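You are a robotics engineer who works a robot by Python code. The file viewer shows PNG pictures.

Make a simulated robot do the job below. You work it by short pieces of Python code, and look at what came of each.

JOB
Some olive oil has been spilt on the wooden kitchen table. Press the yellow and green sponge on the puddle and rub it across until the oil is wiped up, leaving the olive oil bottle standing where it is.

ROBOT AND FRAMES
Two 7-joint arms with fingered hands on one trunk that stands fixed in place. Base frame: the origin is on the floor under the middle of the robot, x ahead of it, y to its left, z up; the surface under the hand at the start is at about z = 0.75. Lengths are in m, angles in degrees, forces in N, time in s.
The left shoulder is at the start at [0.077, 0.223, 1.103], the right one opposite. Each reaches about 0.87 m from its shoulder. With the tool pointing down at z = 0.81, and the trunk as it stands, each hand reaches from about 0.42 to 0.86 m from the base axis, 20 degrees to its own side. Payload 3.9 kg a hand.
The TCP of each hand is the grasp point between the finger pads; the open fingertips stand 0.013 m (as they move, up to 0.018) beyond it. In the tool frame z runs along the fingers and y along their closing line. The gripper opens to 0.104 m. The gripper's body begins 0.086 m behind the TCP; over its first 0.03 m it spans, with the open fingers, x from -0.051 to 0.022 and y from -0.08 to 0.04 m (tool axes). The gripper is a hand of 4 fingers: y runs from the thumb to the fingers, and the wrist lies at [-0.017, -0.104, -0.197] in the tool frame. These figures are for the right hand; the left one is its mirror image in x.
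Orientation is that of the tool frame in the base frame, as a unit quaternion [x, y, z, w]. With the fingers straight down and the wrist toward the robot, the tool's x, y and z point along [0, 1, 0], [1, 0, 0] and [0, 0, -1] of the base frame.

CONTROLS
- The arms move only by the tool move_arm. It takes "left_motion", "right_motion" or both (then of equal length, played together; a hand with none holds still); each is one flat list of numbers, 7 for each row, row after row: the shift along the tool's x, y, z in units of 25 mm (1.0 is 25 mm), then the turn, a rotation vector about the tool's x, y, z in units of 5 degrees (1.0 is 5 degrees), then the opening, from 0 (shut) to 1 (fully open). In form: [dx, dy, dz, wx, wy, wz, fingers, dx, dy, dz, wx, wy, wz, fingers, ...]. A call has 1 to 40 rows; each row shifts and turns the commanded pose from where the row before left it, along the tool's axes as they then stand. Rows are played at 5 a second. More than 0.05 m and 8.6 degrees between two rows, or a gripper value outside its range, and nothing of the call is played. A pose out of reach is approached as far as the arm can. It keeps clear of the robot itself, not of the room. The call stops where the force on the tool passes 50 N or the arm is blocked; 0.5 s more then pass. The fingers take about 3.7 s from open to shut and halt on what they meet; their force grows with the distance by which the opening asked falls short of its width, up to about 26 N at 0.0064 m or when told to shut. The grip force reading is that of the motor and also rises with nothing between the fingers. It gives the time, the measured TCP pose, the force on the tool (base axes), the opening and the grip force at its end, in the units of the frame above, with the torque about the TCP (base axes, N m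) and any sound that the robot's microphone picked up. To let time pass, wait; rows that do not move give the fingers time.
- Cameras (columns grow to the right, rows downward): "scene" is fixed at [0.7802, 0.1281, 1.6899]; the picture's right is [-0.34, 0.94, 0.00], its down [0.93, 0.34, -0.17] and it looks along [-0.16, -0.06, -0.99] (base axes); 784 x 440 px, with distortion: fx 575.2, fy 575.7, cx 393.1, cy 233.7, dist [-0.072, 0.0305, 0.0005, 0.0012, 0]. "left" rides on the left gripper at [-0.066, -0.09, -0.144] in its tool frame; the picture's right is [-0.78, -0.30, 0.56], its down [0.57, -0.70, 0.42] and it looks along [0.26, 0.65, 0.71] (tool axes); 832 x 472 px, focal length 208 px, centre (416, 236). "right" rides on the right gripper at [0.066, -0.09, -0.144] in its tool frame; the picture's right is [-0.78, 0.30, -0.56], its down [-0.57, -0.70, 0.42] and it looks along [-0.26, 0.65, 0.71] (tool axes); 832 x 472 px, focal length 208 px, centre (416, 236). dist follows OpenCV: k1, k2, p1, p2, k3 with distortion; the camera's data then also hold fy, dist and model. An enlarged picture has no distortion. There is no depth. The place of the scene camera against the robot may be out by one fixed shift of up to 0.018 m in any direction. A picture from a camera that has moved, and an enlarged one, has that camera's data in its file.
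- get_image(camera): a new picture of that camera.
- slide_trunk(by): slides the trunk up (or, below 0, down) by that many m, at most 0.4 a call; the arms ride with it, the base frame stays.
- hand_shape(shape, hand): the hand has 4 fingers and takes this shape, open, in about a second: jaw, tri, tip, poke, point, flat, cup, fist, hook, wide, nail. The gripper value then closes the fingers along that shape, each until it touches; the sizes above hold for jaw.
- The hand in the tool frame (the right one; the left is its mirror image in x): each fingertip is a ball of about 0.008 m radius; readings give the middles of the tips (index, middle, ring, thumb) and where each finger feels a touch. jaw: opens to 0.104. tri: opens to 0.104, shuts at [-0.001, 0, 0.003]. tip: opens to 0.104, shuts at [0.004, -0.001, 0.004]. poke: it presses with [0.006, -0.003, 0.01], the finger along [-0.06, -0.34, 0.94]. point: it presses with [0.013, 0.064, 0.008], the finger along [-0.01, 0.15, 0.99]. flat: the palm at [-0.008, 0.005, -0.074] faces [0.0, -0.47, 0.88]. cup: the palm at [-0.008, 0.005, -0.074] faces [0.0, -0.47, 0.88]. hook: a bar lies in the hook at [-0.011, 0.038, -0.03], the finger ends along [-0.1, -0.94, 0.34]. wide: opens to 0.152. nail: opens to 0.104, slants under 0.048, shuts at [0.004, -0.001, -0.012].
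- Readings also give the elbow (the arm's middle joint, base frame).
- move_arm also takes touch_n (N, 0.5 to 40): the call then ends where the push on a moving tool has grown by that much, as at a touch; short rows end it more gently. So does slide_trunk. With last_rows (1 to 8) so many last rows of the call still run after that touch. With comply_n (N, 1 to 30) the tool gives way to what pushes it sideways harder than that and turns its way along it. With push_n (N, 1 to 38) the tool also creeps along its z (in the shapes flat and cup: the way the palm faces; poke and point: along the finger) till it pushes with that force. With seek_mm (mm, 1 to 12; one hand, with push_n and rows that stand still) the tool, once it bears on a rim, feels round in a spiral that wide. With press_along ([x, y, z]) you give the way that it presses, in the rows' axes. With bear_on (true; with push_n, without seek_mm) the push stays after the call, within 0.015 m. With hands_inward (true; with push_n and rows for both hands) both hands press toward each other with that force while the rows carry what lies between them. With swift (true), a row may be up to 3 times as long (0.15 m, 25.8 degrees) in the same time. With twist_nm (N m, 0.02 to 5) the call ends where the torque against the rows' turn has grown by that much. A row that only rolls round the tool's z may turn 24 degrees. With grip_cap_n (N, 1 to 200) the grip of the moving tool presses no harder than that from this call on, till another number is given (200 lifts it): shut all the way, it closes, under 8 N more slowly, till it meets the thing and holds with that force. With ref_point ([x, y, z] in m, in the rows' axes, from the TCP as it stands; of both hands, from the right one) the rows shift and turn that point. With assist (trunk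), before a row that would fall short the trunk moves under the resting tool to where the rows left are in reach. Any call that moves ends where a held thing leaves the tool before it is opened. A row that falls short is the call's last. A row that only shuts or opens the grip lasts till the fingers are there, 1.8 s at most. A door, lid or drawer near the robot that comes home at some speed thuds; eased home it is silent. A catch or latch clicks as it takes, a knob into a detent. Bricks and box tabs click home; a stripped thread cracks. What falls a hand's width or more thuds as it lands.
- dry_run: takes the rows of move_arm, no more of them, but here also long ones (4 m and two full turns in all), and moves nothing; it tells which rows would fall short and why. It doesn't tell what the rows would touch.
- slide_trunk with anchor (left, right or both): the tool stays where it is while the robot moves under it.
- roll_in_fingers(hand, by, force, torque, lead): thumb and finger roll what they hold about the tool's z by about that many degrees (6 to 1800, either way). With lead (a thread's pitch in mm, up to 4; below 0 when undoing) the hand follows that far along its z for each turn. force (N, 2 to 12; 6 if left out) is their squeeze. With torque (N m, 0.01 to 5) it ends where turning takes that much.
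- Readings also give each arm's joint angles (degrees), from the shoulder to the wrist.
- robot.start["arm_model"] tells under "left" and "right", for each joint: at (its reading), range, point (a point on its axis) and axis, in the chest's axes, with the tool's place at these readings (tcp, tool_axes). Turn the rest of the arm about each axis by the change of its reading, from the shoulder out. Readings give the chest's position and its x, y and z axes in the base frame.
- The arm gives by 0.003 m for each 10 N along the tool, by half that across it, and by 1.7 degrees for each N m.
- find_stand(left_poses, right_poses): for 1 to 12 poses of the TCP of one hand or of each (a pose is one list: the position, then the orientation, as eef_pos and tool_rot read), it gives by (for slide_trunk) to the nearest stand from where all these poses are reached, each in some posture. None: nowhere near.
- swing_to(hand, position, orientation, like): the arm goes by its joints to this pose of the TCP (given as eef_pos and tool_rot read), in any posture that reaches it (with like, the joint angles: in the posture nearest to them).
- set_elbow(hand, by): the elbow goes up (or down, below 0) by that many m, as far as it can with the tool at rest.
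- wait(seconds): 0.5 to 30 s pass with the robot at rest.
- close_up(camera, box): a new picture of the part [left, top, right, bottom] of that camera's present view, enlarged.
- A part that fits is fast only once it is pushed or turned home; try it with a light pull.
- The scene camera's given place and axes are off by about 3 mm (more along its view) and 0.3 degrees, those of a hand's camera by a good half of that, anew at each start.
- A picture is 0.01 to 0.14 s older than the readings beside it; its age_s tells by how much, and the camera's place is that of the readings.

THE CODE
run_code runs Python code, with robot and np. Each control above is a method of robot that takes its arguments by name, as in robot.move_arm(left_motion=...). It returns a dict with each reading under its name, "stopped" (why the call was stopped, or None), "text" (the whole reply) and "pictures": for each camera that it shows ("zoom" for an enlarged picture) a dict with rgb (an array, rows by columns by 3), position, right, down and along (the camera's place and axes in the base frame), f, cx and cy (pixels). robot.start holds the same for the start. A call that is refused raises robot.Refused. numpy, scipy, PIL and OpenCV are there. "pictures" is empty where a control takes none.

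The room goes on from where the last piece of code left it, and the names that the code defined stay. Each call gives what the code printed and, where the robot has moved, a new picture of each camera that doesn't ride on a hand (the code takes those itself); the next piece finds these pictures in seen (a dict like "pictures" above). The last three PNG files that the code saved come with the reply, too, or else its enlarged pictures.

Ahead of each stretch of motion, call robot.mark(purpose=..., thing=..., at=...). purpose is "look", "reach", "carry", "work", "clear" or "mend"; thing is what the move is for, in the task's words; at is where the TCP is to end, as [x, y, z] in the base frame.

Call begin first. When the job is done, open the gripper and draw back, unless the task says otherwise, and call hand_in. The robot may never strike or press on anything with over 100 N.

Request:
begin()

```text
The code runs in /workdir/runs/start0.
t: 0.0
left_eef_pos: [0.4802, 0.2696, 0.9876]
left_tool_rot: [0.707, 0.708, 0.0, 0.0]
left_wrist_force: [-0.6, 0.4, -0.1]
left_moment: [-0.02, 0.0, 0.0]
left_opening: 0.1039
left_grip_force: 0.0
left_shape: jaw
left_fingertips: [[-0.0121, 0.0591, 0.0027], [0.0117, 0.0602, 0.0042], [0.0342, 0.0604, -0.0004], [-0.0005, -0.0604, 0.0019]]
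left_joint angles: [20.6, 37.2, 2.8, 139.2, 37.6, -115.0, 32.4]
left_elbow: [0.2011, 0.3912, 0.8981]
right_eef_pos: [0.5786, -0.1793, 1.0175]
right_tool_rot: [0.707, 0.707, 0.0, 0.0]
right_wrist_force: [0.8, 0.5, 0.1]
right_moment: [-0.01, 0.01, 0.01]
right_opening: 0.1037
right_grip_force: 0.1
right_shape: jaw
right_fingertips: [[0.012, 0.059, 0.0024], [-0.0111, 0.0595, 0.0039], [-0.0356, 0.0593, -0.0006], [-0.0002, -0.0604, 0.0011]]
right_joint angles: [42.6, 25.7, -12.1, 117.3, 25.0, -114.6, 33.9]
right_elbow: [0.3002, -0.3113, 0.9347]
trunk travel left (down, up): [-0.554, 0.386]
chest position: [-0.0006, 0.0, 1.1009]
chest axes: [[1.0, 0.0, -0.0002], [0.0, 1.0, 0.0], [0.0002, 0.0, 1.0]]
at 0 s; pictures: scene
```

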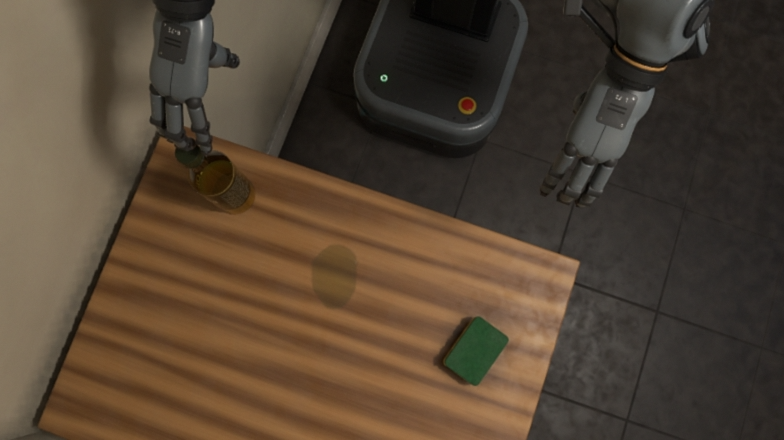

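```python
from PIL import Image
import cv2
print(robot.start.keys())
s=robot.start['pictures']['scene']
print({k:v for k,v in s.items() if k!='rgb'})
print(robot.start['arm_model'])
z1=robot.close_up(camera='scene',box=[420,300,530,400])['pictures']['zoom']
z2=robot.close_up(camera='scene',box=[280,225,390,325])['pictures']['zoom']
l=robot.get_image(camera='left')['pictures']['left']
for n,p in (('z1',z1),('z2',z2),('l',l)):
    Image.fromarray(p['rgb']).save(n+'.png'); print(n,p['rgb'].shape,{k:v for k,v in p.items() if k!='rgb'})
```

```text
dict_keys(['stopped', 'text', 't', 'left_eef_pos', 'left_tool_rot', 'left_wrist_force', 'left_moment', 'left_opening', 'left_grip_force', 'left_shape', 'left_fingertips', 'left_joint angles', 'left_elbow', 'right_eef_pos', 'right_tool_rot', 'right_wrist_force', 'right_moment', 'right_opening', 'right_grip_force', 'right_shape', 'right_fingertips', 'right_joint angles', 'right_elbow', 'trunk travel left (down, up)', 'chest position', 'chest axes', 'pictures', 'arm_model'])
{'position': array([0.7802, 0.1281, 1.6899]), 'right': array([-0.3409,  0.9401,  0.    ]), 'down': array([ 0.9265,  0.3359, -0.1698]), 'along': array([-0.1597, -0.0579, -0.9855]), 'f': 575.2, 'cx': 393.1, 'cy': 233.7, 'fy': 575.7, 'dist': array([-0.072 ,  0.0305,  0.0005,  0.0012,  0.    ]), 'model': 'radial', 'age_s': 0.101}
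{'left': {'at': [20.56, 37.21, 2.83, 139.22, 37.56, -114.96, 32.44], 'range': [[-66.0, 170.0], [-23.0, 147.0], [-147.0, 147.0], [2.0, 144.0], [-164.0, 164.0], [-115.0, 115.0], [-172.0, 172.0]], 'point': [[0.0698, 0.1535, 0.0001], [0.077, 0.2226, 0.0013], [0.1057, 0.2735, -0.0628], [0.2002, 0.3905, -0.2016], [0.2665, 0.3474, -0.1207], [0.3756, 0.2866, 0.084], [0.4087, 0.2866, 0.0401]], 'axis': [[0.0001, -0.9553, -0.2956], [0.9362, -0.1038, 0.3357], [-0.3301, -0.5871, 0.7392], [0.1665, -0.807, -0.5666], [-0.3569, 0.4864, -0.7975], [-0.4284, -0.8439, -0.3229], [-0.6019, 0.0, 0.7986]], 'slides': [False, False, False, False, False, False, False], 'tcp': [0.48, 0.2699, -0.1126], 'tool_axes': [[0.0, 1.0, 0.0], [1.0, 0.0, 0.0001], [0.0001, 0.0, -1.0]]}, 'right': {'at': [42.59, 25.69, -12.05, 117.28, 24.97, -114.65, 33.85], 'range': [[-66.0, 170.0], [-23.0, 147.0], [-147.0, 147.0], [2.0, 144.0], [-164.0, 164.0], [-115.0, 115.0], [-172.0, 172.0]], 'point': [[0.0698, -0.1536, 0.0001], [0.0837, -0.2215, 0.0052], [0.1418, -0.2524, -0.0513], [0.2993, -0.3131, -0.1669], [0.3655, -0.262, -0.0908], [0.4744, -0.1957, 0.1124], [0.5075, -0.1957, 0.0684]], 'axis': [[-0.0001, -0.9554, 0.2955], [-0.7361, -0.2, -0.6466], [0.6694, -0.3564, -0.6518], [0.0558, -0.8508, 0.5225], [0.3516, 0.5065, 0.7873], [0.4451, -0.8303, 0.3354], [0.6019, 0.0001, -0.7986]], 'slides': [False, False, False, False, False, False, False], 'tcp': [0.5789, -0.1789, -0.0842], 'tool_axes': [[-0.0004, 1.0, -0.0001], [1.0, 0.0004, 0.0001], [0.0001, -0.0001, -1.0]]}}
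z1 (443, 784, 3) {'position': array([0.7802, 0.1281, 1.6899]), 'right': array([-0.3409,  0.9401,  0.    ]), 'down': array([ 0.9265,  0.3359, -0.1698]), 'along': array([-0.1597, -0.0579, -0.9855]), 'f': 2516.2, 'cx': 31.2, 'cy': -289.9, 'age_s': 0.101}
z2 (443, 784, 3) {'position': array([0.7802, 0.1281, 1.6899]), 'right': array([-0.3409,  0.9401,  0.    ]), 'down': array([ 0.9265,  0.3359, -0.1698]), 'along': array([-0.1597, -0.0579, -0.9855]), 'f': 2540.4, 'cx': 649.8, 'cy': 38.4, 'age_s': 0.101}
l (472, 832, 3) {'position': array([0.3896, 0.2037, 1.1333]), 'right': array([-0.2952, -0.7759, -0.5576]), 'down': array([-0.7023,  0.5719, -0.424 ]), 'along': array([ 0.6479,  0.2664, -0.7137]), 'f': 208.4, 'cx': 416.0, 'cy': 236.0, 'age_s': 0.103}
at 0 s; pictures: z1.png, z2.png, l.png
```

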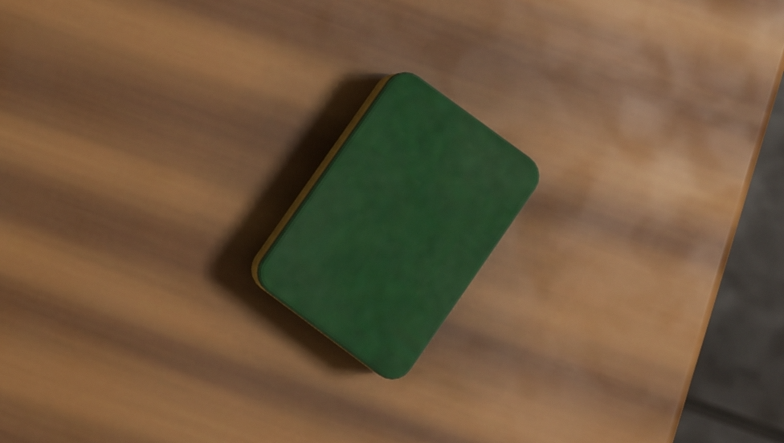

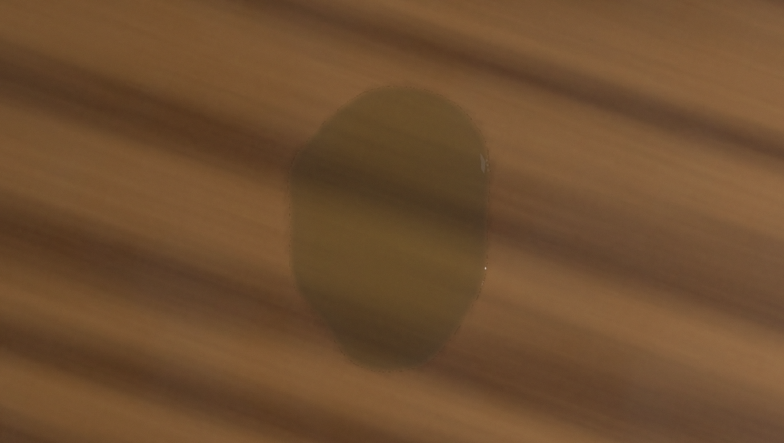

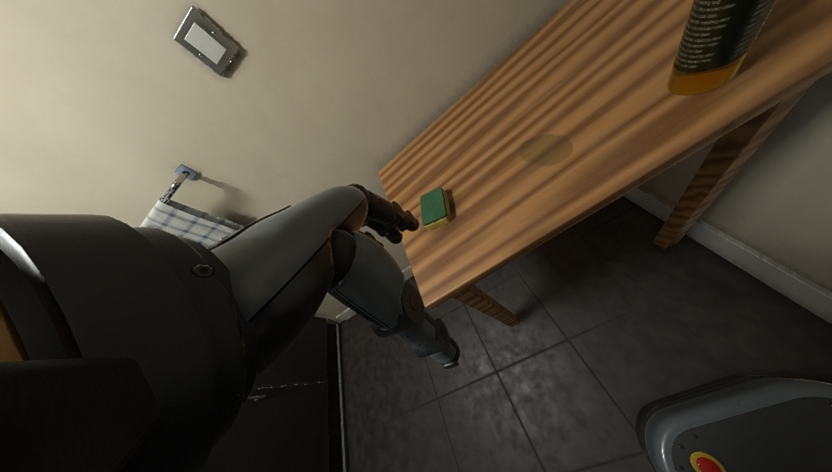

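```python
def ray(p,u,v):
    if 'dist' in p:
        K=np.array([[p['f'],0,p['cx']],[0,p['fy'],p['cy']],[0,0,1]])
        x,y=cv2.undistortPoints(np.array([[[u,v]]],float),K,np.array(p['dist']))[0,0]
    else:
        x,y=(u-p['cx'])/p['f'],(v-p['cy'])/p['f']
    d=np.array(p['along'])+x*np.array(p['right'])+y*np.array(p['down'])
    return np.array(p['position']),d/np.linalg.norm(d)
def onz(p,u,v,z):
    o,d=ray(p,u,v); return o+d*(z-o[2])/d[2]
def proj(p,X):
    d=np.array(X)-p['position']; z=d@p['along']
    x,y=d@p['right']/z,d@p['down']/z
    if 'dist' in p:
        k1,k2,p1,p2,k3=p['dist']; r2=x*x+y*y; c=1+k1*r2+k2*r2*r2
        x,y=x*c+2*p1*x*y+p2*(r2+2*x*x),y*c+p1*(r2+2*y*y)+2*p2*x*y
    return np.array([p['cx']+p['f']*x,p['cy']+p.get('fy',p['f'])*y])
def tri(rs):
    A=np.zeros((3,3));b=np.zeros(3)
    for o,d in rs:
        M=np.eye(3)-np.outer(d,d);A+=M;b+=M@o
    X=np.linalg.solve(A,b)
    return X,[np.linalg.norm(np.cross(X-o,d)) for o,d in rs]
np.set_printoptions(precision=4,suppress=True)
for uv in [(399,64),(546,170),(396,387),(250,280)]: print(onz(z1,*uv,0.78))
for uv in [(400,85),(488,170),(486,270),(390,372),(293,270),(292,165)]: print('pud',onz(z2,*uv,0.75))
for uv in [(579,262),(160,130),(40,425),(528,438),(235,198)]: print('tab',onz(s,*uv,0.75))
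lz=robot.close_up(camera='left',box=[390,175,490,245])['pictures']['zoom']
lz2=robot.close_up(camera='left',box=[490,115,600,185])['pictures']['zoom']
r=robot.get_image(camera='right')['pictures']['right']
for n,p in (('lz',lz),('lz2',lz2),('r',r)):
    Image.fromarray(p['rgb']).save(n+'.png')
```

```text
[0.7088 0.2424 0.78  ]
[0.7264 0.3034 0.78  ]
[0.8156 0.277  0.78  ]
[0.7984 0.2169 0.78  ]
pud [ 0.6764 -0.009   0.75  ]
pud [0.6951 0.0332 0.75  ]
pud [0.7302 0.0456 0.75  ]
pud [0.7772 0.0256 0.75  ]
pud [ 0.7545 -0.0215  0.75  ]
pud [ 0.7182 -0.036   0.75  ]
tab [0.5676 0.3782 0.75  ]
tab [ 0.5942 -0.3703  0.75  ]
tab [ 1.1166 -0.357   0.75  ]
tab [0.8628 0.3845 0.75  ]
tab [ 0.6614 -0.1987  0.75  ]
at 0 s; pictures: lz.png, lz2.png, r.png
```

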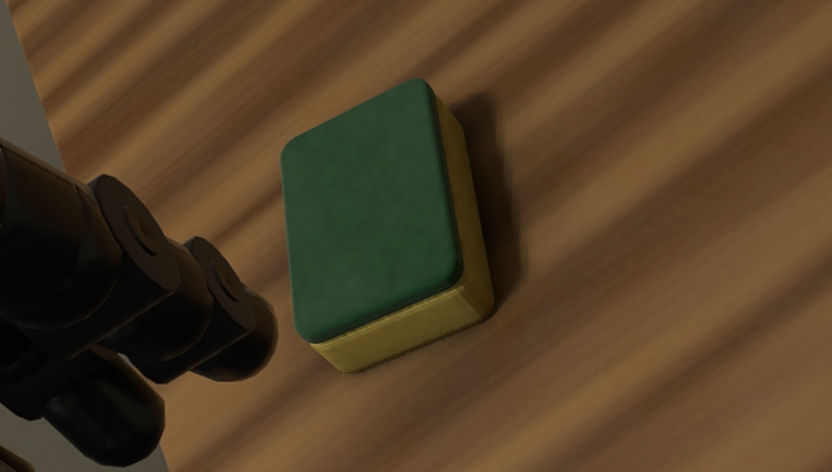

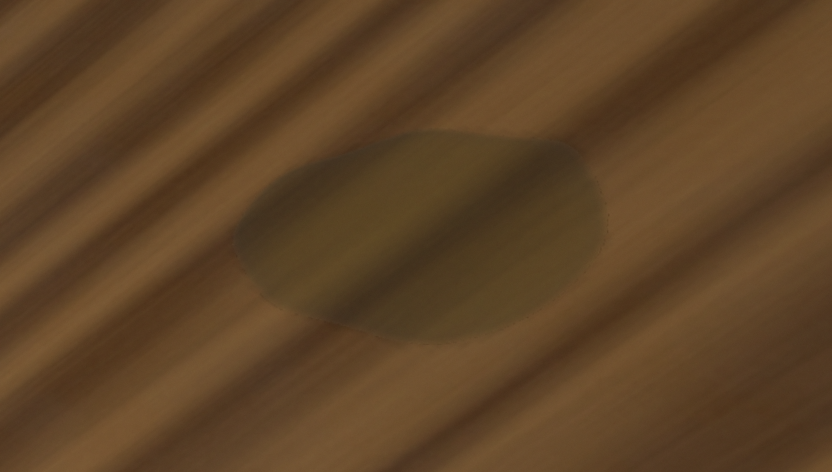

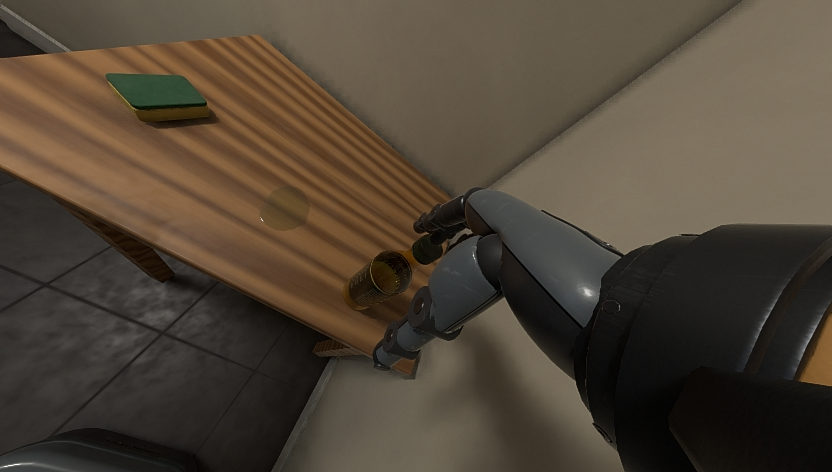

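```python
rz=robot.close_up(camera='right',box=[90,55,230,135])['pictures']['zoom']
rz2=robot.close_up(camera='right',box=[230,175,340,240])['pictures']['zoom']
Image.fromarray(rz['rgb']).save('rz.png');Image.fromarray(rz2['rgb']).save('rz2.png')
def greenmask(p):
    a=p['rgb'].astype(int); m=((a[...,1]>a[...,0]*1.15)&(a[...,1]>a[...,2]*1.15)).astype(np.uint8)
    m=cv2.morphologyEx(m,cv2.MORPH_OPEN,np.ones((3,3),np.uint8))
    c=max(cv2.findContours(m,cv2.RETR_EXTERNAL,cv2.CHAIN_APPROX_NONE)[0],key=cv2.contourArea)
    return c[:,0,:]
for z in (0.77,0.775,0.78,0.785,0.79):
    print(z)
    for n,p in (('s',z1),('l',lz),('r',rz)):
        P=np.array([onz(p,u,v,z)[:2] for u,v in greenmask(p)])
        rc=cv2.minAreaRect((P*1000).astype(np.float32)); print('  ',n,np.round(rc[0],1),np.round(rc[1],1),round(rc[2],1))
```

```text
0.77
   s [761.8 261.4] [64.2 93.9] 73.6
   l [769.  268.1] [ 67.5 101.9] 73.1
   r [763.8 270.4] [71.9 96.9] 73.0
0.775
   s [761.9 260.7] [63.9 93.4] 73.6
   l [763.8 267.2] [ 66.6 100.5] 73.1
   r [760.3 265.5] [70.9 95.7] 73.0
0.78
   s [762. 260.] [63.5 92.8] 73.6
   l [758.6 266.3] [65.7 99.1] 73.1
   r [756.7 260.6] [70.  94.4] 73.0
0.785
   s [762.1 259.2] [63.2 92.3] 73.6
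   l [753.3 265.4] [64.8 97.7] 73.1
   r [753.2 255.6] [69.1 93.2] 73.0
0.79
   s [762.2 258.5] [62.8 91.8] 73.6
   l [748.1 264.5] [63.8 96.3] 73.1
   r [749.7 250.7] [68.2 92. ] 73.0
at 0 s; pictures: rz.png, rz2.png
```

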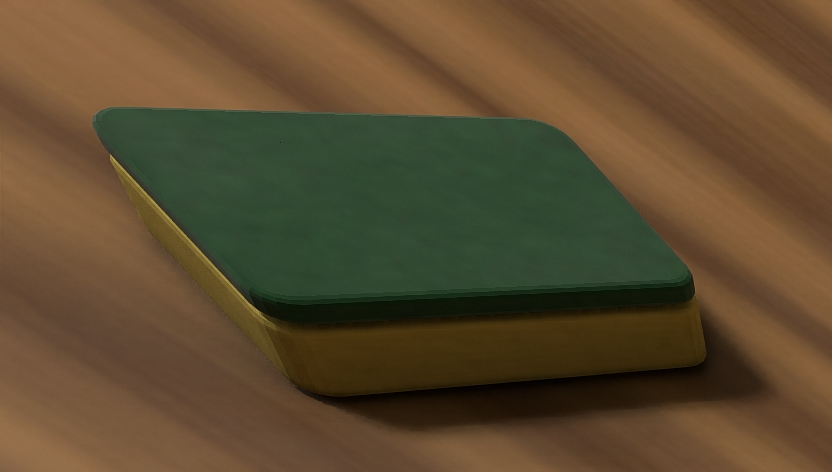

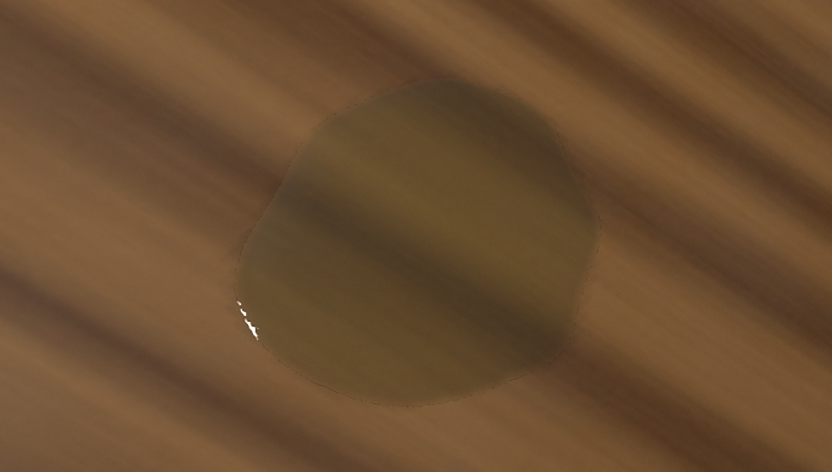

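```python
outs={'s':(z2,[(400,85),(440,94),(470,117),(488,160),(489,220),(485,280),(465,328),(435,360),(390,372),(350,357),(315,320),(293,270),(290,200),(295,155),(320,127),(355,99)]),
'l':(lz2,[(236,235),(260,197),(310,164),(370,141),(430,130),(500,135),(560,140),(590,165),(607,215),(595,262),(540,308),(480,337),(430,344),(370,335),(300,314),(255,285)]),
'r':(rz2,[(445,79),(500,90),(555,130),(585,185),(597,235),(587,290),(570,350),(520,378),(410,405),(340,393),(280,360),(245,320),(237,280),(255,225),(305,145),(360,104)])}
for z in (0.745,0.75,0.755):
  for n,(p,o) in outs.items():
    P=np.array([onz(p,u,v,z)[:2] for u,v in o]); print(z,n,P.min(0),P.max(0))
print(onz(rz,330,396,0.75),onz(rz,700,366,0.75),onz(lz,350,373,0.75),onz(lz,490,318,0.75))
# bottle
print('bottle cap',tri([ray(s,188,155),ray(r,426,249)]))
from scipy.spatial.transform import Rotation as R
def Rdown(yaw,tilt=0):
    # yaw: direction of tool y in base frame (0 = ahead)
    B=R.from_matrix(np.array([[0,1,0],[1,0,0],[0,0,-1.]]).T)
    return R.from_euler('z',yaw,degrees=True)*B*R.from_euler('x',tilt,degrees=True)
for yaw in (-16.6,-60,-90,-106.6,73.4):
    q=list(Rdown(yaw).as_quat())
    for P in ([0.761,0.266,0.77],[0.73,0.0,0.77],[0.76,-0.06,0.77]):
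        print(yaw,P,robot.find_stand(left_poses=[P+q])['text'][:200])
```

```text
0.745 s [ 0.6739 -0.0372] [0.7772 0.0461]
0.745 l [ 0.6714 -0.0383] [0.7765 0.045 ]
0.745 r [ 0.6694 -0.0371] [0.7743 0.0466]
0.75 s [ 0.6745 -0.0363] [0.7772 0.0465]
0.75 l [ 0.6678 -0.0352] [0.7715 0.0471]
0.75 r [ 0.6672 -0.038 ] [0.7708 0.0446]
0.755 s [ 0.675  -0.0355] [0.7773 0.047 ]
0.755 l [ 0.6642 -0.0321] [0.7665 0.0491]
0.755 r [ 0.665 -0.039] [0.7674 0.0427]
[0.7089 0.246  0.75  ] [0.7895 0.2207 0.75  ] [0.7246 0.3062 0.75  ] [0.7069 0.252  0.75  ]
bottle cap (array([ 0.6564, -0.2046,  0.967 ]), [np.float64(0.0005174254435265163), np.float64(0.0005174254435265568)])
-16.6 [0.761, 0.266, 0.77] by: -0.1
-16.6 [0.73, 0.0, 0.77] by: -0.1
-16.6 [0.76, -0.06, 0.77] by: None
-60 [0.761, 0.266, 0.77] by: None
-60 [0.73, 0.0, 0.77] by: None
-60 [0.76, -0.06, 0.77] by: None
-90 [0.761, 0.266, 0.77] by: None
-90 [0.73, 0.0, 0.77] by: None
-90 [0.76, -0.06, 0.77] by: None
-106.6 [0.761, 0.266, 0.77] by: None
-106.6 [0.73, 0.0, 0.77] by: None
-106.6 [0.76, -0.06, 0.77] by: None
73.4 [0.761, 0.266, 0.77] by: None
73.4 [0.73, 0.0, 0.77] by: None
73.4 [0.76, -0.06, 0.77] by: None
at 0 s; pictures: scene
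```

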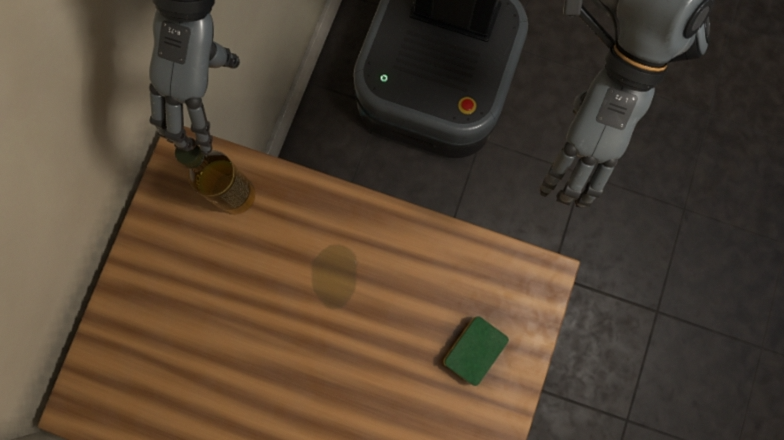

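```python
from scipy.spatial.transform import Slerp
def rows_from(p0,R0,poses):
    out=[];p=np.array(p0,float);Rc=R0
    for (pn,Rn,g) in poses:
        d=Rc.inv().apply(np.array(pn)-p)/0.025
        w=(Rc.inv()*Rn).as_rotvec(degrees=True)/5
        out+=list(map(float,d))+list(map(float,w))+[float(g)]
        p=np.array(pn,float);Rc=Rn
    return out
p0=np.array(robot.start['left_eef_pos']);R0=R.from_quat(robot.start['left_tool_rot'])
Rg=Rdown(-16.8)
base=[([0.761,0.265,0.85],Rg,1),([0.761,0.265,0.769],Rg,1),([0.761,0.265,0.80],Rg,1)]
print(robot.dry_run(left_motion=rows_from(p0,R0,base))['text'])
for yaw in (-16.8,0):
  for P in ([0.70,-0.06],[0.72,-0.06],[0.745,-0.04],[0.745,-0.07],[0.76,-0.06],[0.78,0.0]):
    Rw=Rdown(yaw)
    t=robot.dry_run(left_motion=rows_from(p0,R0,base+[([0.72,0.08,0.8],Rw,1),(P+[0.767],Rw,1)]))['text']
    print(yaw,P,t)
```

```text
every row is in reach
left fingertips at the last pose, as now bent (base frame): [[0.814, 0.236, 0.798], [0.822, 0.258, 0.797], [0.829, 0.281, 0.801], [0.704, 0.282, 0.8]]
-16.8 [0.7, -0.06] every row is in reach
left fingertips at the last pose, as now bent (base frame): [[0.752, -0.089, 0.765], [0.76, -0.067, 0.764], [0.767, -0.044, 0.768], [0.642, -0.043, 0.767]]
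-16.8 [0.72, -0.06] every row is in reach
left fingertips at the last pose, as now bent (base frame): [[0.773, -0.089, 0.765], [0.78, -0.067, 0.764], [0.787, -0.044, 0.768], [0.662, -0.043, 0.767]]
-16.8 [0.745, -0.04] every row is in reach
left fingertips at the last pose, as now bent (base frame): [[0.797, -0.069, 0.765], [0.805, -0.047, 0.764], [0.812, -0.024, 0.768], [0.687, -0.023, 0.767]]
-16.8 [0.745, -0.07] every row is in reach
left fingertips at the last pose, as now bent (base frame): [[0.797, -0.099, 0.765], [0.805, -0.077, 0.764], [0.812, -0.054, 0.768], [0.687, -0.053, 0.767]]
-16.8 [0.76, -0.06] every row is in reach
left fingertips at the last pose, as now bent (base frame): [[0.813, -0.089, 0.765], [0.82, -0.067, 0.764], [0.827, -0.044, 0.768], [0.702, -0.043, 0.767]]
-16.8 [0.78, 0.0] every row is in reach
left fingertips at the last pose, as now bent (base frame): [[0.833, -0.029, 0.765], [0.84, -0.007, 0.764], [0.847, 0.016, 0.768], [0.722, 0.017, 0.767]]
0 [0.7, -0.06] every row is in reach
left fingertips at the last pose, as now bent (base frame): [[0.758, -0.072, 0.765], [0.76, -0.049, 0.764], [0.76, -0.025, 0.768], [0.64, -0.06, 0.767]]
0 [0.72, -0.06] every row is in reach
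left fingertips at the last pose, as now bent (base frame): [[0.778, -0.072, 0.765], [0.78, -0.049, 0.764], [0.78, -0.025, 0.768], [0.66, -0.06, 0.767]]
0 [0.745, -0.04] every row is in reach
left fingertips at the last pose, as now bent (base frame): [[0.804, -0.052, 0.765], [0.805, -0.029, 0.764], [0.805, -0.005, 0.768], [0.685, -0.04, 0.767]]
0 [0.745, -0.07] every row is in reach
left fingertips at the last pose, as now bent (base frame): [[0.803, -0.082, 0.765], [0.805, -0.059, 0.764], [0.805, -0.035, 0.768], [0.684, -0.07, 0.767]]
0 [0.76, -0.06] every row is in reach
left fingertips at the last pose, as now bent (base frame): [[0.818, -0.072, 0.765], [0.82, -0.049, 0.764], [0.82, -0.025, 0.768], [0.7, -0.06, 0.767]]
0 [0.78, 0.0] every row is in reach
left fingertips at the last pose, as now bent (base frame): [[0.839, -0.012, 0.765], [0.84, 0.011, 0.764], [0.84, 0.035, 0.768], [0.72, 0.0, 0.767]]
at 0 s; pictures: scene
```

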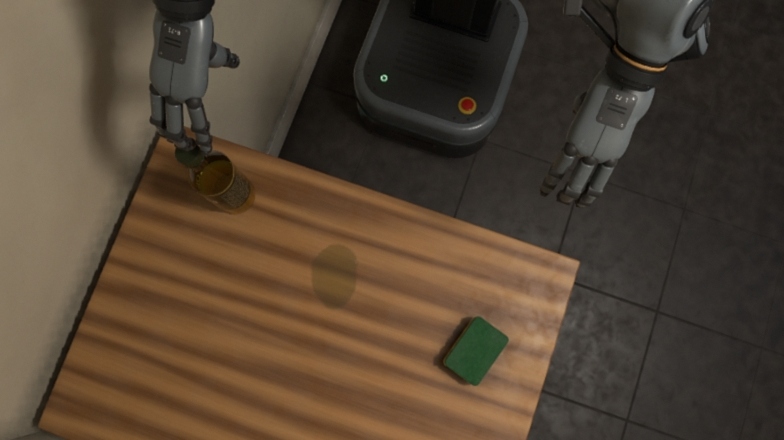

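```python
def smooth(t): return t*t*(3-2*t)
def brief(r_):
    for k in ('stopped','t','left_eef_pos','left_tool_rot','left_wrist_force','left_moment','left_opening','left_grip_force','left_fingertips','left_joint angles','right_eef_pos','chest position'):
        print(k,r_.get(k))
def bez(pts,t):
    pts=[np.array(p,float) for p in pts]
    while len(pts)>1: pts=[a*(1-t)+b*t for a,b in zip(pts,pts[1:])]
    return pts[0]
pre=np.array([0.758,0.257,0.815])
sl=Slerp([0,1],R.concatenate([R0,Rg]))
N=13
poses=[(bez([p0,[0.66,0.262,0.96],[0.758,0.257,0.90],pre],smooth(i/N)),sl(smooth(i/N)),1) for i in range(1,N+1)]
print(max(np.linalg.norm(a[0]-b[0]) for a,b in zip(poses,poses[1:])))
robot.mark(purpose='reach',thing='yellow and green sponge',at=[0.758,0.257,0.768])
res=robot.move_arm(left_motion=rows_from(p0,R0,poses)); brief(res)
l2=robot.get_image(camera='left')['pictures']['left']
Image.fromarray(l2['rgb']).save('l2.png')
c=proj(l2,[0.7605,0.2655,0.775]);print(c)
l2z=robot.close_up(camera='left',box=[int(c[0]-130),int(c[1]-80),int(c[0]+130),int(c[1]+100)])['pictures']['zoom']
Image.fromarray(l2z['rgb']).save('l2z.png')
```

```text
0.04396922428614075
stopped None
t 2.9
left_eef_pos [0.7589, 0.2571, 0.8153]
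left_tool_rot [0.804, 0.595, -0.001, 0.001]
left_wrist_force [-0.6, -0.7, -0.3]
left_moment [0.0, -0.02, 0.01]
left_opening 0.1039
left_grip_force 0.2
left_fingertips [[-0.0121, 0.0591, 0.0027], [0.0117, 0.0602, 0.0042], [0.0342, 0.0604, -0.0004], [-0.0005, -0.0604, 0.0019]]
left_joint angles [48.8, 31.2, -22.5, 63.0, 43.7, -64.3, 0.5]
right_eef_pos [0.5789, -0.1792, 1.0172]
chest position [0.0001, 0.0, 1.1007]
[435.0457 295.535 ]
at 3 s; pictures: scene, l2.png, l2z.png
```

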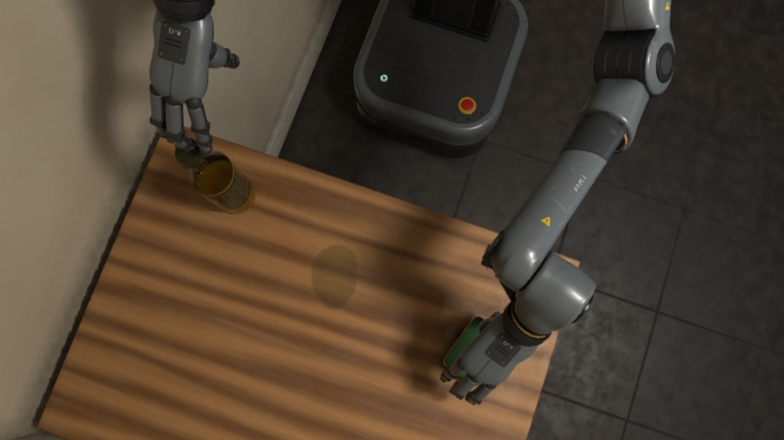

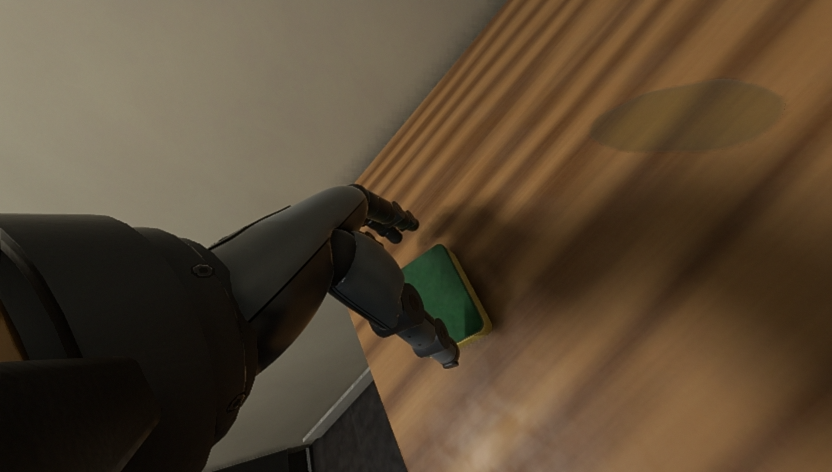

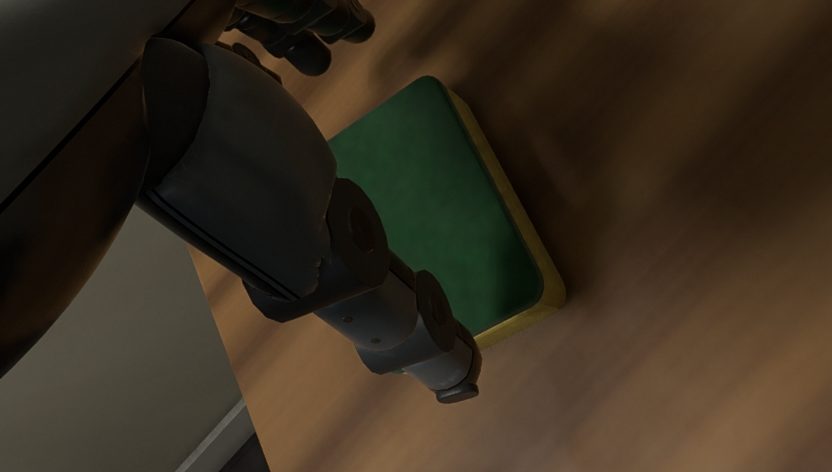

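```python
from scipy.optimize import least_squares
def sponge_pts(cx,cy,yaw,L,W,z,rad=0.007,n=6):
    P=[]
    for k,(sx,sy) in enumerate(((1,1),(-1,1),(-1,-1),(1,-1))):
        for a in np.linspace(0,np.pi/2,n)+k*np.pi/2:
            P.append([sx*(L/2-rad)+rad*np.cos(a),sy*(W/2-rad)+rad*np.sin(a),0])
    return R.from_euler('z',yaw,degrees=True).apply(P)+[cx,cy,z]
obs=[(l2z,[(335,138),(360,119),(390,98),(415,79),(428,75),(465,103),(500,171),(535,236),(566,295),(555,311),(520,330),(485,348)]),
(lz,[(281,157),(290,139),(350,109),(400,84),(417,79),(460,125),(478,215),(494,300),(480,321),(420,347),(350,373),(320,353),(296,320),(288,240)]),
(rz,[(93,122),(110,107),(300,113),(520,119),(560,129),(630,205),(690,271),(706,355),(690,367),(520,381),(335,396),(300,389),(220,307),(150,230)])]
def resid(x):
    cx,cy,yaw,L,W,zt,zb=x; out=[]
    P=np.vstack([sponge_pts(cx,cy,yaw,L,W,zt-0.001),sponge_pts(cx,cy,yaw,L,W,zb+0.001)])
    for p,o in obs:
        uv=np.array([proj(p,X) for X in P],np.float32); h=uv[cv2.convexHull(uv,returnPoints=False)[:,0]].astype(float)
        sc=np.linalg.norm(P.mean(0)-p['position'])/p['f']*1000
        for q in o: out.append(cv2.pointPolygonTest(h.astype(np.float32),(float(q[0]),float(q[1])),True)*sc*(2 if p is l2z else 0.7))
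    out+= [(L-0.0925)*1500,(W-0.063)*1500]
    return np.array(out)
fit=least_squares(resid,[0.7605,0.2655,-16.8,0.093,0.063,0.78,0.75],diff_step=1e-4,x_scale=[.001,.001,1,.001,.001,.001,.001])
print(fit.x,np.round(fit.fun,1))
tp=np.array(res['left_eef_pos']);Rt=R.from_quat(res['left_tool_rot'])
print(Rt.inv().apply([fit.x[0],fit.x[1],fit.x[5]]-tp))
```

```text
[  0.761    0.2654 -16.9684   0.0944   0.0627   0.7802   0.7466] [ 0.1 -1.  -1.  -2.  -2.2 -1.9  1.6  1.9  0.2  1.1  0.5  0.5 -0.9 -0.8
 -0.3 -0.2  0.1 -0.1  0.7  0.7  0.9  0.6 -0.1 -1.2 -0.8 -1.  -2.2  0.9
  1.6  1.5  1.7  2.5  1.2  0.8 -0.8 -0.6 -0.7 -1.7 -1.5 -1.8  2.9 -0.5]
[ 0.0087 -0.0004  0.035 ]
at 3 s; pictures: none, as the robot has not moved
```

```python
g=np.array([0.758,0.257,0.768])
N=5
poses=[(pre+(g-pre)*i/N,Rg,1) for i in range(1,N+1)]
res=robot.move_arm(left_motion=rows_from(pre,Rg,poses),touch_n=4); brief(res)
if res['stopped'] is None and abs(res['left_eef_pos'][2]-0.768)<0.003:
    res=robot.move_arm(left_motion=[0,0,0,0,0,0,0],grip_cap_n=18); print(res['text'])
l3=robot.close_up(camera='left',box=[300,160,560,380])['pictures']['zoom']
Image.fromarray(l3['rgb']).save('l3.png')
```

```text
stopped None
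t 5.2
left_eef_pos [0.7587, 0.2571, 0.7696]
left_tool_rot [0.804, 0.595, -0.001, 0.001]
left_wrist_force [-0.6, 0.1, 1.8]
left_moment [0.05, 0.01, 0.01]
left_opening 0.104
left_grip_force 0.1
left_fingertips [[-0.0121, 0.0591, 0.0027], [0.0117, 0.0602, 0.0042], [0.0342, 0.0604, -0.0004], [-0.0005, -0.0604, 0.0019]]
left_joint angles [47.1, 29.0, -23.7, 58.7, 43.0, -58.9, -1.2]
right_eef_pos [0.5787, -0.1792, 1.0174]
chest position [-0.0001, -0.0001, 1.1007]
t: 8.9
left_eef_pos: [0.7585, 0.2572, 0.7696]
left_tool_rot: [0.804, 0.595, -0.001, 0.0]
left_wrist_force: [0.1, 0.2, 1.0]
left_mean force: [0.08, 0.05, 0.41]
left_moment: [0.01, -0.01, 0.01]
left_opening: 0.0568
left_grip_force: 18.4
left_shape: jaw
left_fingertips: [[-0.0105, 0.0305, 0.0043], [0.011, 0.0279, 0.0027], [0.0317, 0.0316, -0.0004], [-0.0007, -0.0383, 0.0044]]
left_joint angles: [47.1, 29.0, -23.7, 58.7, 42.9, -59.0, -1.2]
left_elbow: [0.315, 0.3187, 0.9567]
right_eef_pos: [0.5788, -0.1792, 1.0173]
right_tool_rot: [0.707, 0.707, 0.0, 0.0]
right_wrist_force: [0.0, 0.2, -0.6]
right_mean force: [-0.01, -0.02, 0.06]
right_moment: [-0.01, 0.0, 0.01]
right_opening: 0.1037
right_grip_force: 0.0
right_shape: jaw
right_fingertips: [[0.012, 0.059, 0.0024], [-0.0111, 0.0595, 0.0039], [-0.0356, 0.0593, -0.0006], [-0.0002, -0.0604, 0.0011]]
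right_joint angles: [42.7, 25.7, -12.0, 117.2, 25.0, -114.7, 33.8]
right_elbow: [0.3002, -0.3113, 0.9347]
left joints allow a turn about the tool's z of: [30.0, -80.0]
trunk travel left (down, up): [-0.554, 0.386]
chest position: [0.0, -0.0001, 1.1007]
chest axes: [[1.0, 0.0001, -0.0001], [-0.0001, 1.0, 0.0], [0.0001, 0.0, 1.0]]
at 9 s; pictures: scene, l3.png
```

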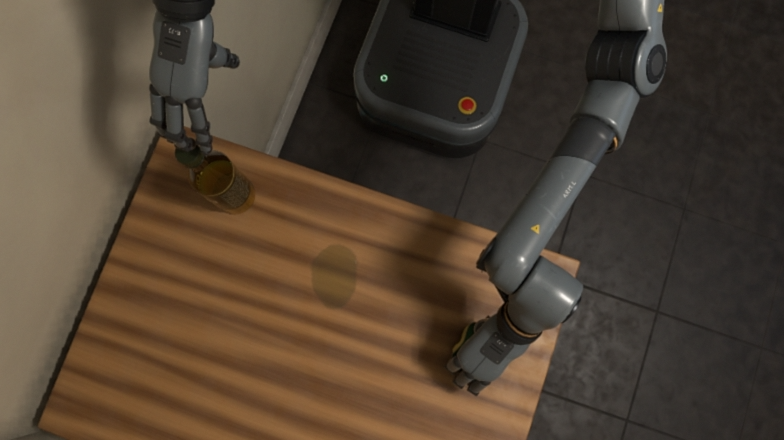

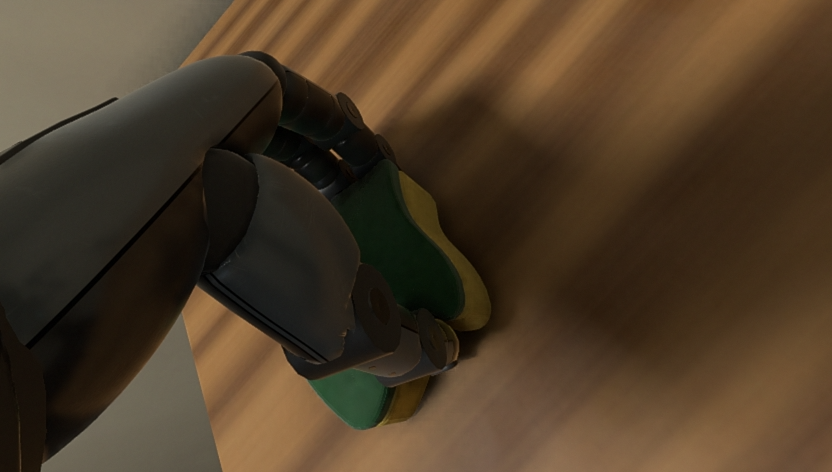

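```python
a=robot.close_up(camera='right',box=[90,45,230,135])['pictures']['zoom']
b=robot.close_up(camera='scene',box=[420,300,530,400])['pictures']['zoom']
def gam(a,g=0.6): return (255*(a/255.)**g).astype(np.uint8)
Image.fromarray(gam(a['rgb'])).save('a.png');Image.fromarray(gam(b['rgb'])).save('b.png');Image.fromarray(gam(l3['rgb'])).save('c.png')
```

```text
at 10 s; pictures: a.png, b.png, c.png
```

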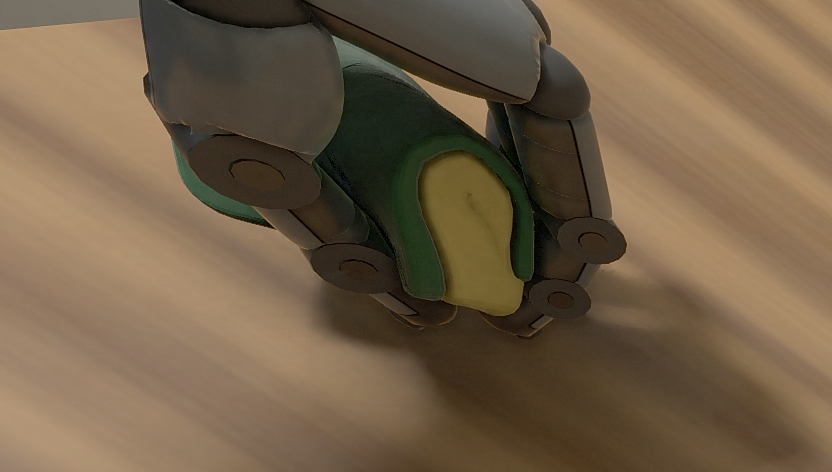

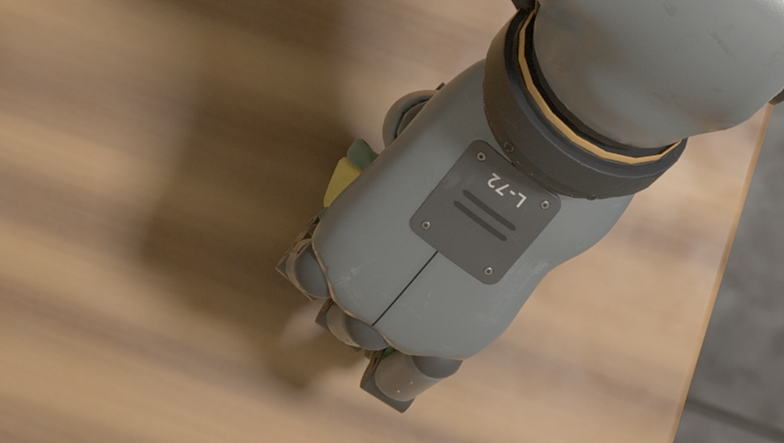

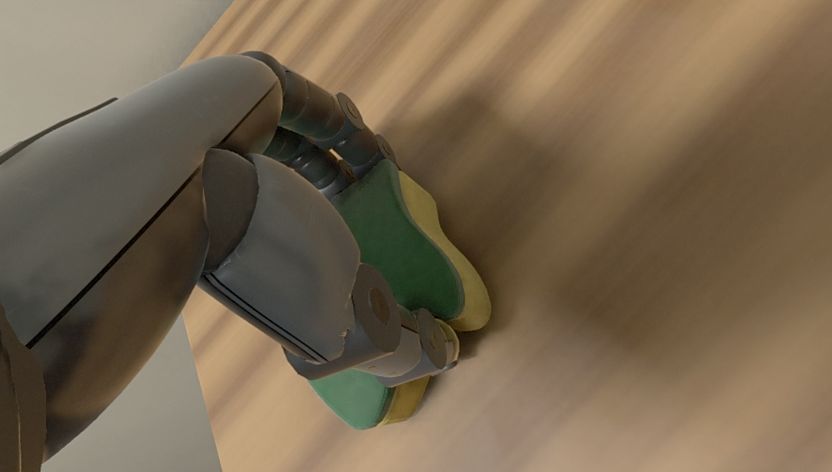

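```python
robot.mark(purpose='mend',thing='yellow and green sponge',at=[0.758,0.257,0.769])
rows=[]
for o in (0.062,0.067,0.072,0.077,0.082): rows+=[0,0,0,0,0,0,o/0.104]
res=robot.move_arm(left_motion=rows); brief(res); print([ln for ln in res['text'].split('\n') if 'touch' in ln or 'feel' in ln])
def looks(boxr=[90,45,230,135]):
    global a,l3
    a=robot.close_up(camera='right',box=boxr)['pictures']['zoom']
    l3=robot.close_up(camera='left',box=[300,160,560,400])['pictures']['zoom']
    Image.fromarray(gam(a['rgb'])).save('a.png');Image.fromarray(gam(l3['rgb'])).save('c.png')
looks()
```

```text
stopped None
t 13.8
left_eef_pos [0.7588, 0.257, 0.7693]
left_tool_rot [0.804, 0.595, -0.001, 0.0]
left_wrist_force [1.0, 0.0, -0.3]
left_moment [0.0, 0.01, -0.03]
left_opening 0.0871
left_grip_force 9.6
left_fingertips [[-0.012, 0.0518, 0.0043], [0.0108, 0.052, 0.0042], [0.0337, 0.0505, 0.0007], [-0.0006, -0.0545, 0.0017]]
left_joint angles [47.1, 29.0, -23.7, 58.7, 42.9, -58.8, -1.2]
right_eef_pos [0.5788, -0.1793, 1.0173]
chest position [0.0, -0.0001, 1.1007]
[]
at 14 s; pictures: scene, a.png, c.png
```

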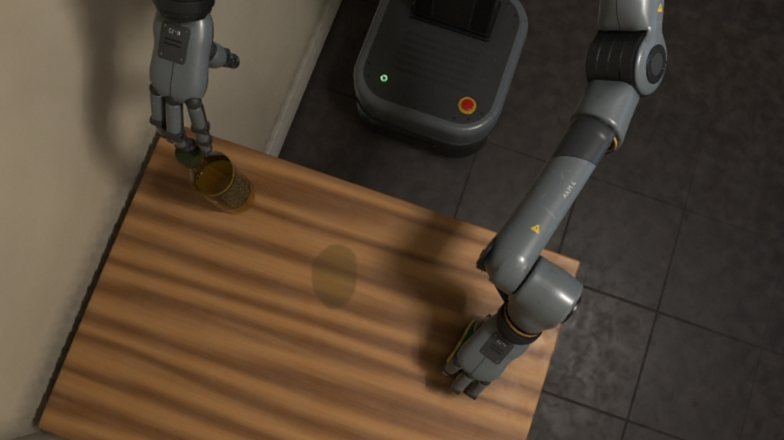

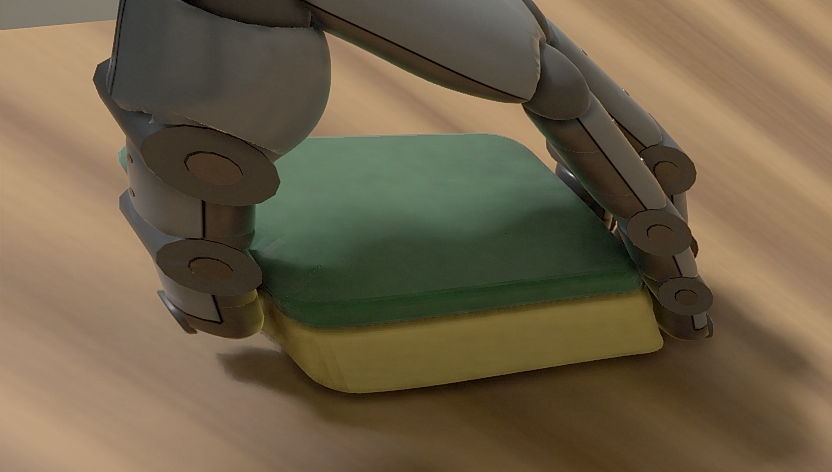

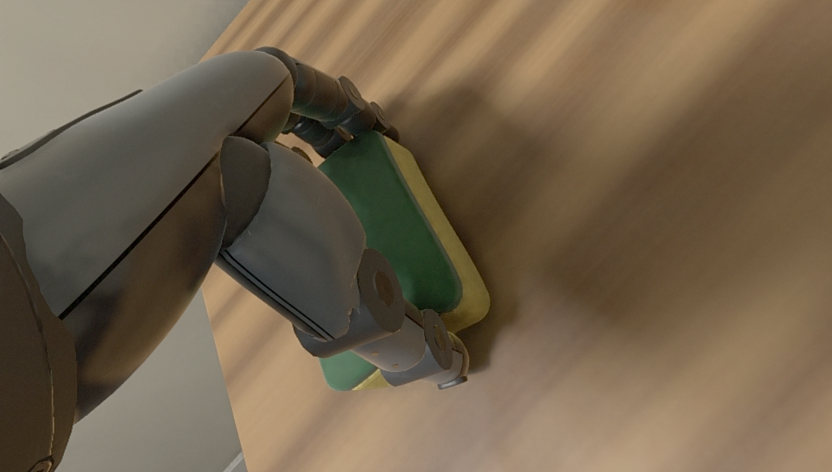

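```python
G=0.082/0.104
Rw=Rdown(0)
above=np.array([0.700,0.018,0.782])
sl=Slerp([0,1],R.concatenate([Rg,Rw]))
N=14
ctrl=[g,g+[0,0,0.06],(g+above)/2+[0,0,0.05],above+[0,0,0.04],above]
poses=[(bez(ctrl,smooth(i/N)),sl(smooth(smooth(i/N))),G) for i in range(1,N+1)]
print(max(np.linalg.norm(a_[0]-b_[0]) for a_,b_ in zip(poses,poses[1:])))
robot.mark(purpose='carry',thing='yellow and green sponge',at=[0.700,0.018,0.768])
res=robot.move_arm(left_motion=rows_from(g,Rg,poses)); brief(res)
c=proj(r,above+[0,0,-0.01]);print(c)
looks([int(c[0]-70),int(c[1]-55),int(c[0]+70),int(c[1]+55)])
```

```text
0.0387096878682394
stopped None
t 17.4
left_eef_pos [0.7003, 0.0175, 0.7814]
left_tool_rot [0.709, 0.705, -0.001, 0.001]
left_wrist_force [0.1, -0.4, 0.4]
left_moment [-0.04, 0.0, 0.02]
left_opening 0.0665
left_grip_force 0.5
left_fingertips [[-0.0108, 0.0403, 0.0039], [0.011, 0.042, 0.0038], [0.0326, 0.0382, 0.0006], [-0.0006, -0.045, 0.0019]]
left_joint angles [47.5, 12.0, -40.9, 71.2, 13.3, -72.6, 48.7]
right_eef_pos [0.5788, -0.1793, 1.0173]
chest position [0.0006, 0.0001, 1.1004]
[275.6633 203.937 ]
at 17 s; pictures: scene, a.png, c.png
```

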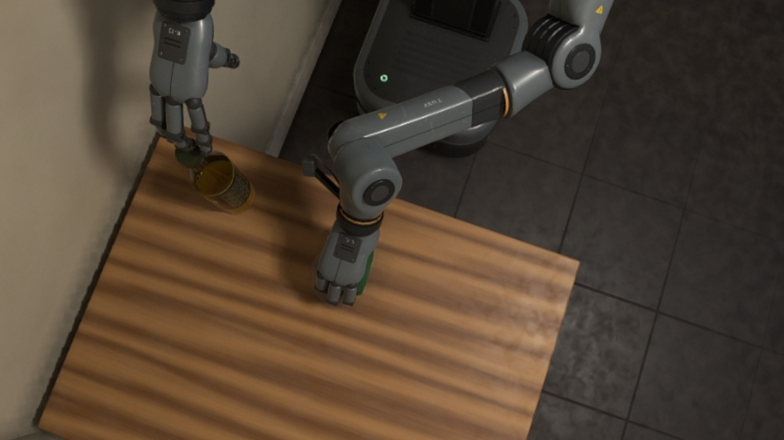

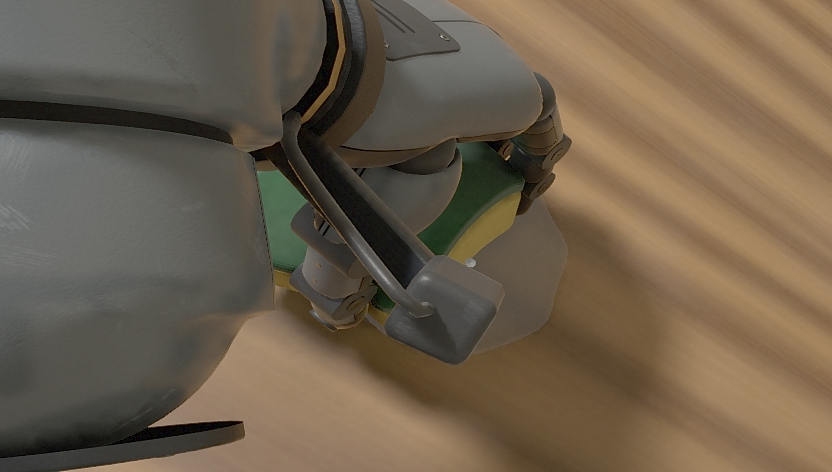

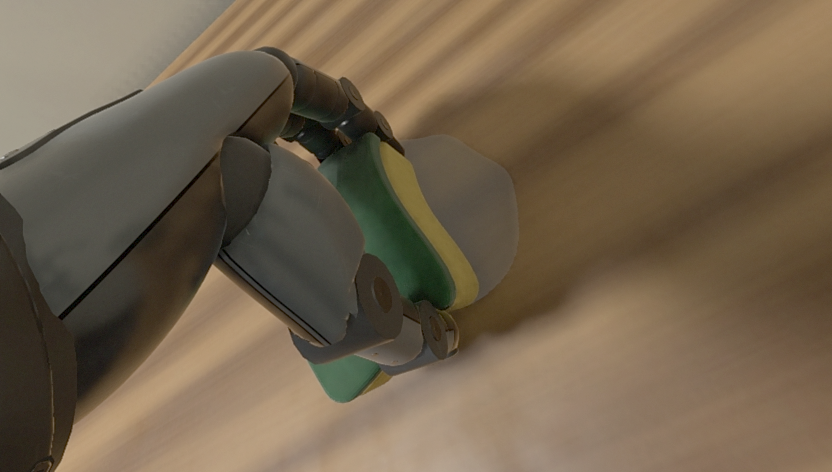

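```python
print(res['text'])
x=robot.get_image(camera='left'); print(x['text'])
looks([205,150,345,260])
```

```text
t: 17.4
left_eef_pos: [0.7003, 0.0175, 0.7814]
left_tool_rot: [0.709, 0.705, -0.001, 0.001]
left_wrist_force: [0.1, -0.4, 0.4]
left_moment: [-0.04, 0.0, 0.02]
left_opening: 0.0665
left_grip_force: 0.5
left_shape: jaw
left_fingertips: [[-0.0108, 0.0403, 0.0039], [0.011, 0.042, 0.0038], [0.0326, 0.0382, 0.0006], [-0.0006, -0.045, 0.0019]]
left_joint angles: [47.5, 12.0, -40.9, 71.2, 13.3, -72.6, 48.7]
left_elbow: [0.3099, 0.2292, 0.9259]
right_eef_pos: [0.5788, -0.1793, 1.0173]
right_tool_rot: [0.707, 0.707, 0.0, 0.0]
right_wrist_force: [0.0, -0.1, -0.2]
right_moment: [0.0, -0.02, -0.02]
right_opening: 0.1037
right_grip_force: 0.1
right_shape: jaw
right_fingertips: [[0.012, 0.059, 0.0024], [-0.0111, 0.0595, 0.0039], [-0.0356, 0.0593, -0.0006], [-0.0002, -0.0604, 0.0011]]
right_joint angles: [42.6, 25.7, -12.1, 117.2, 25.0, -114.6, 33.8]
right_elbow: [0.3002, -0.3113, 0.9347]
left joints allow a turn about the tool's z of: [80.0, -60.0]
trunk travel left (down, up): [-0.554, 0.386]
chest position: [0.0006, 0.0001, 1.1004]
chest axes: [[1.0, 0.0001, -0.0002], [-0.0001, 1.0, 0.0], [0.0002, 0.0, 1.0]]
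taken
at 17 s; pictures: a.png, c.png
```

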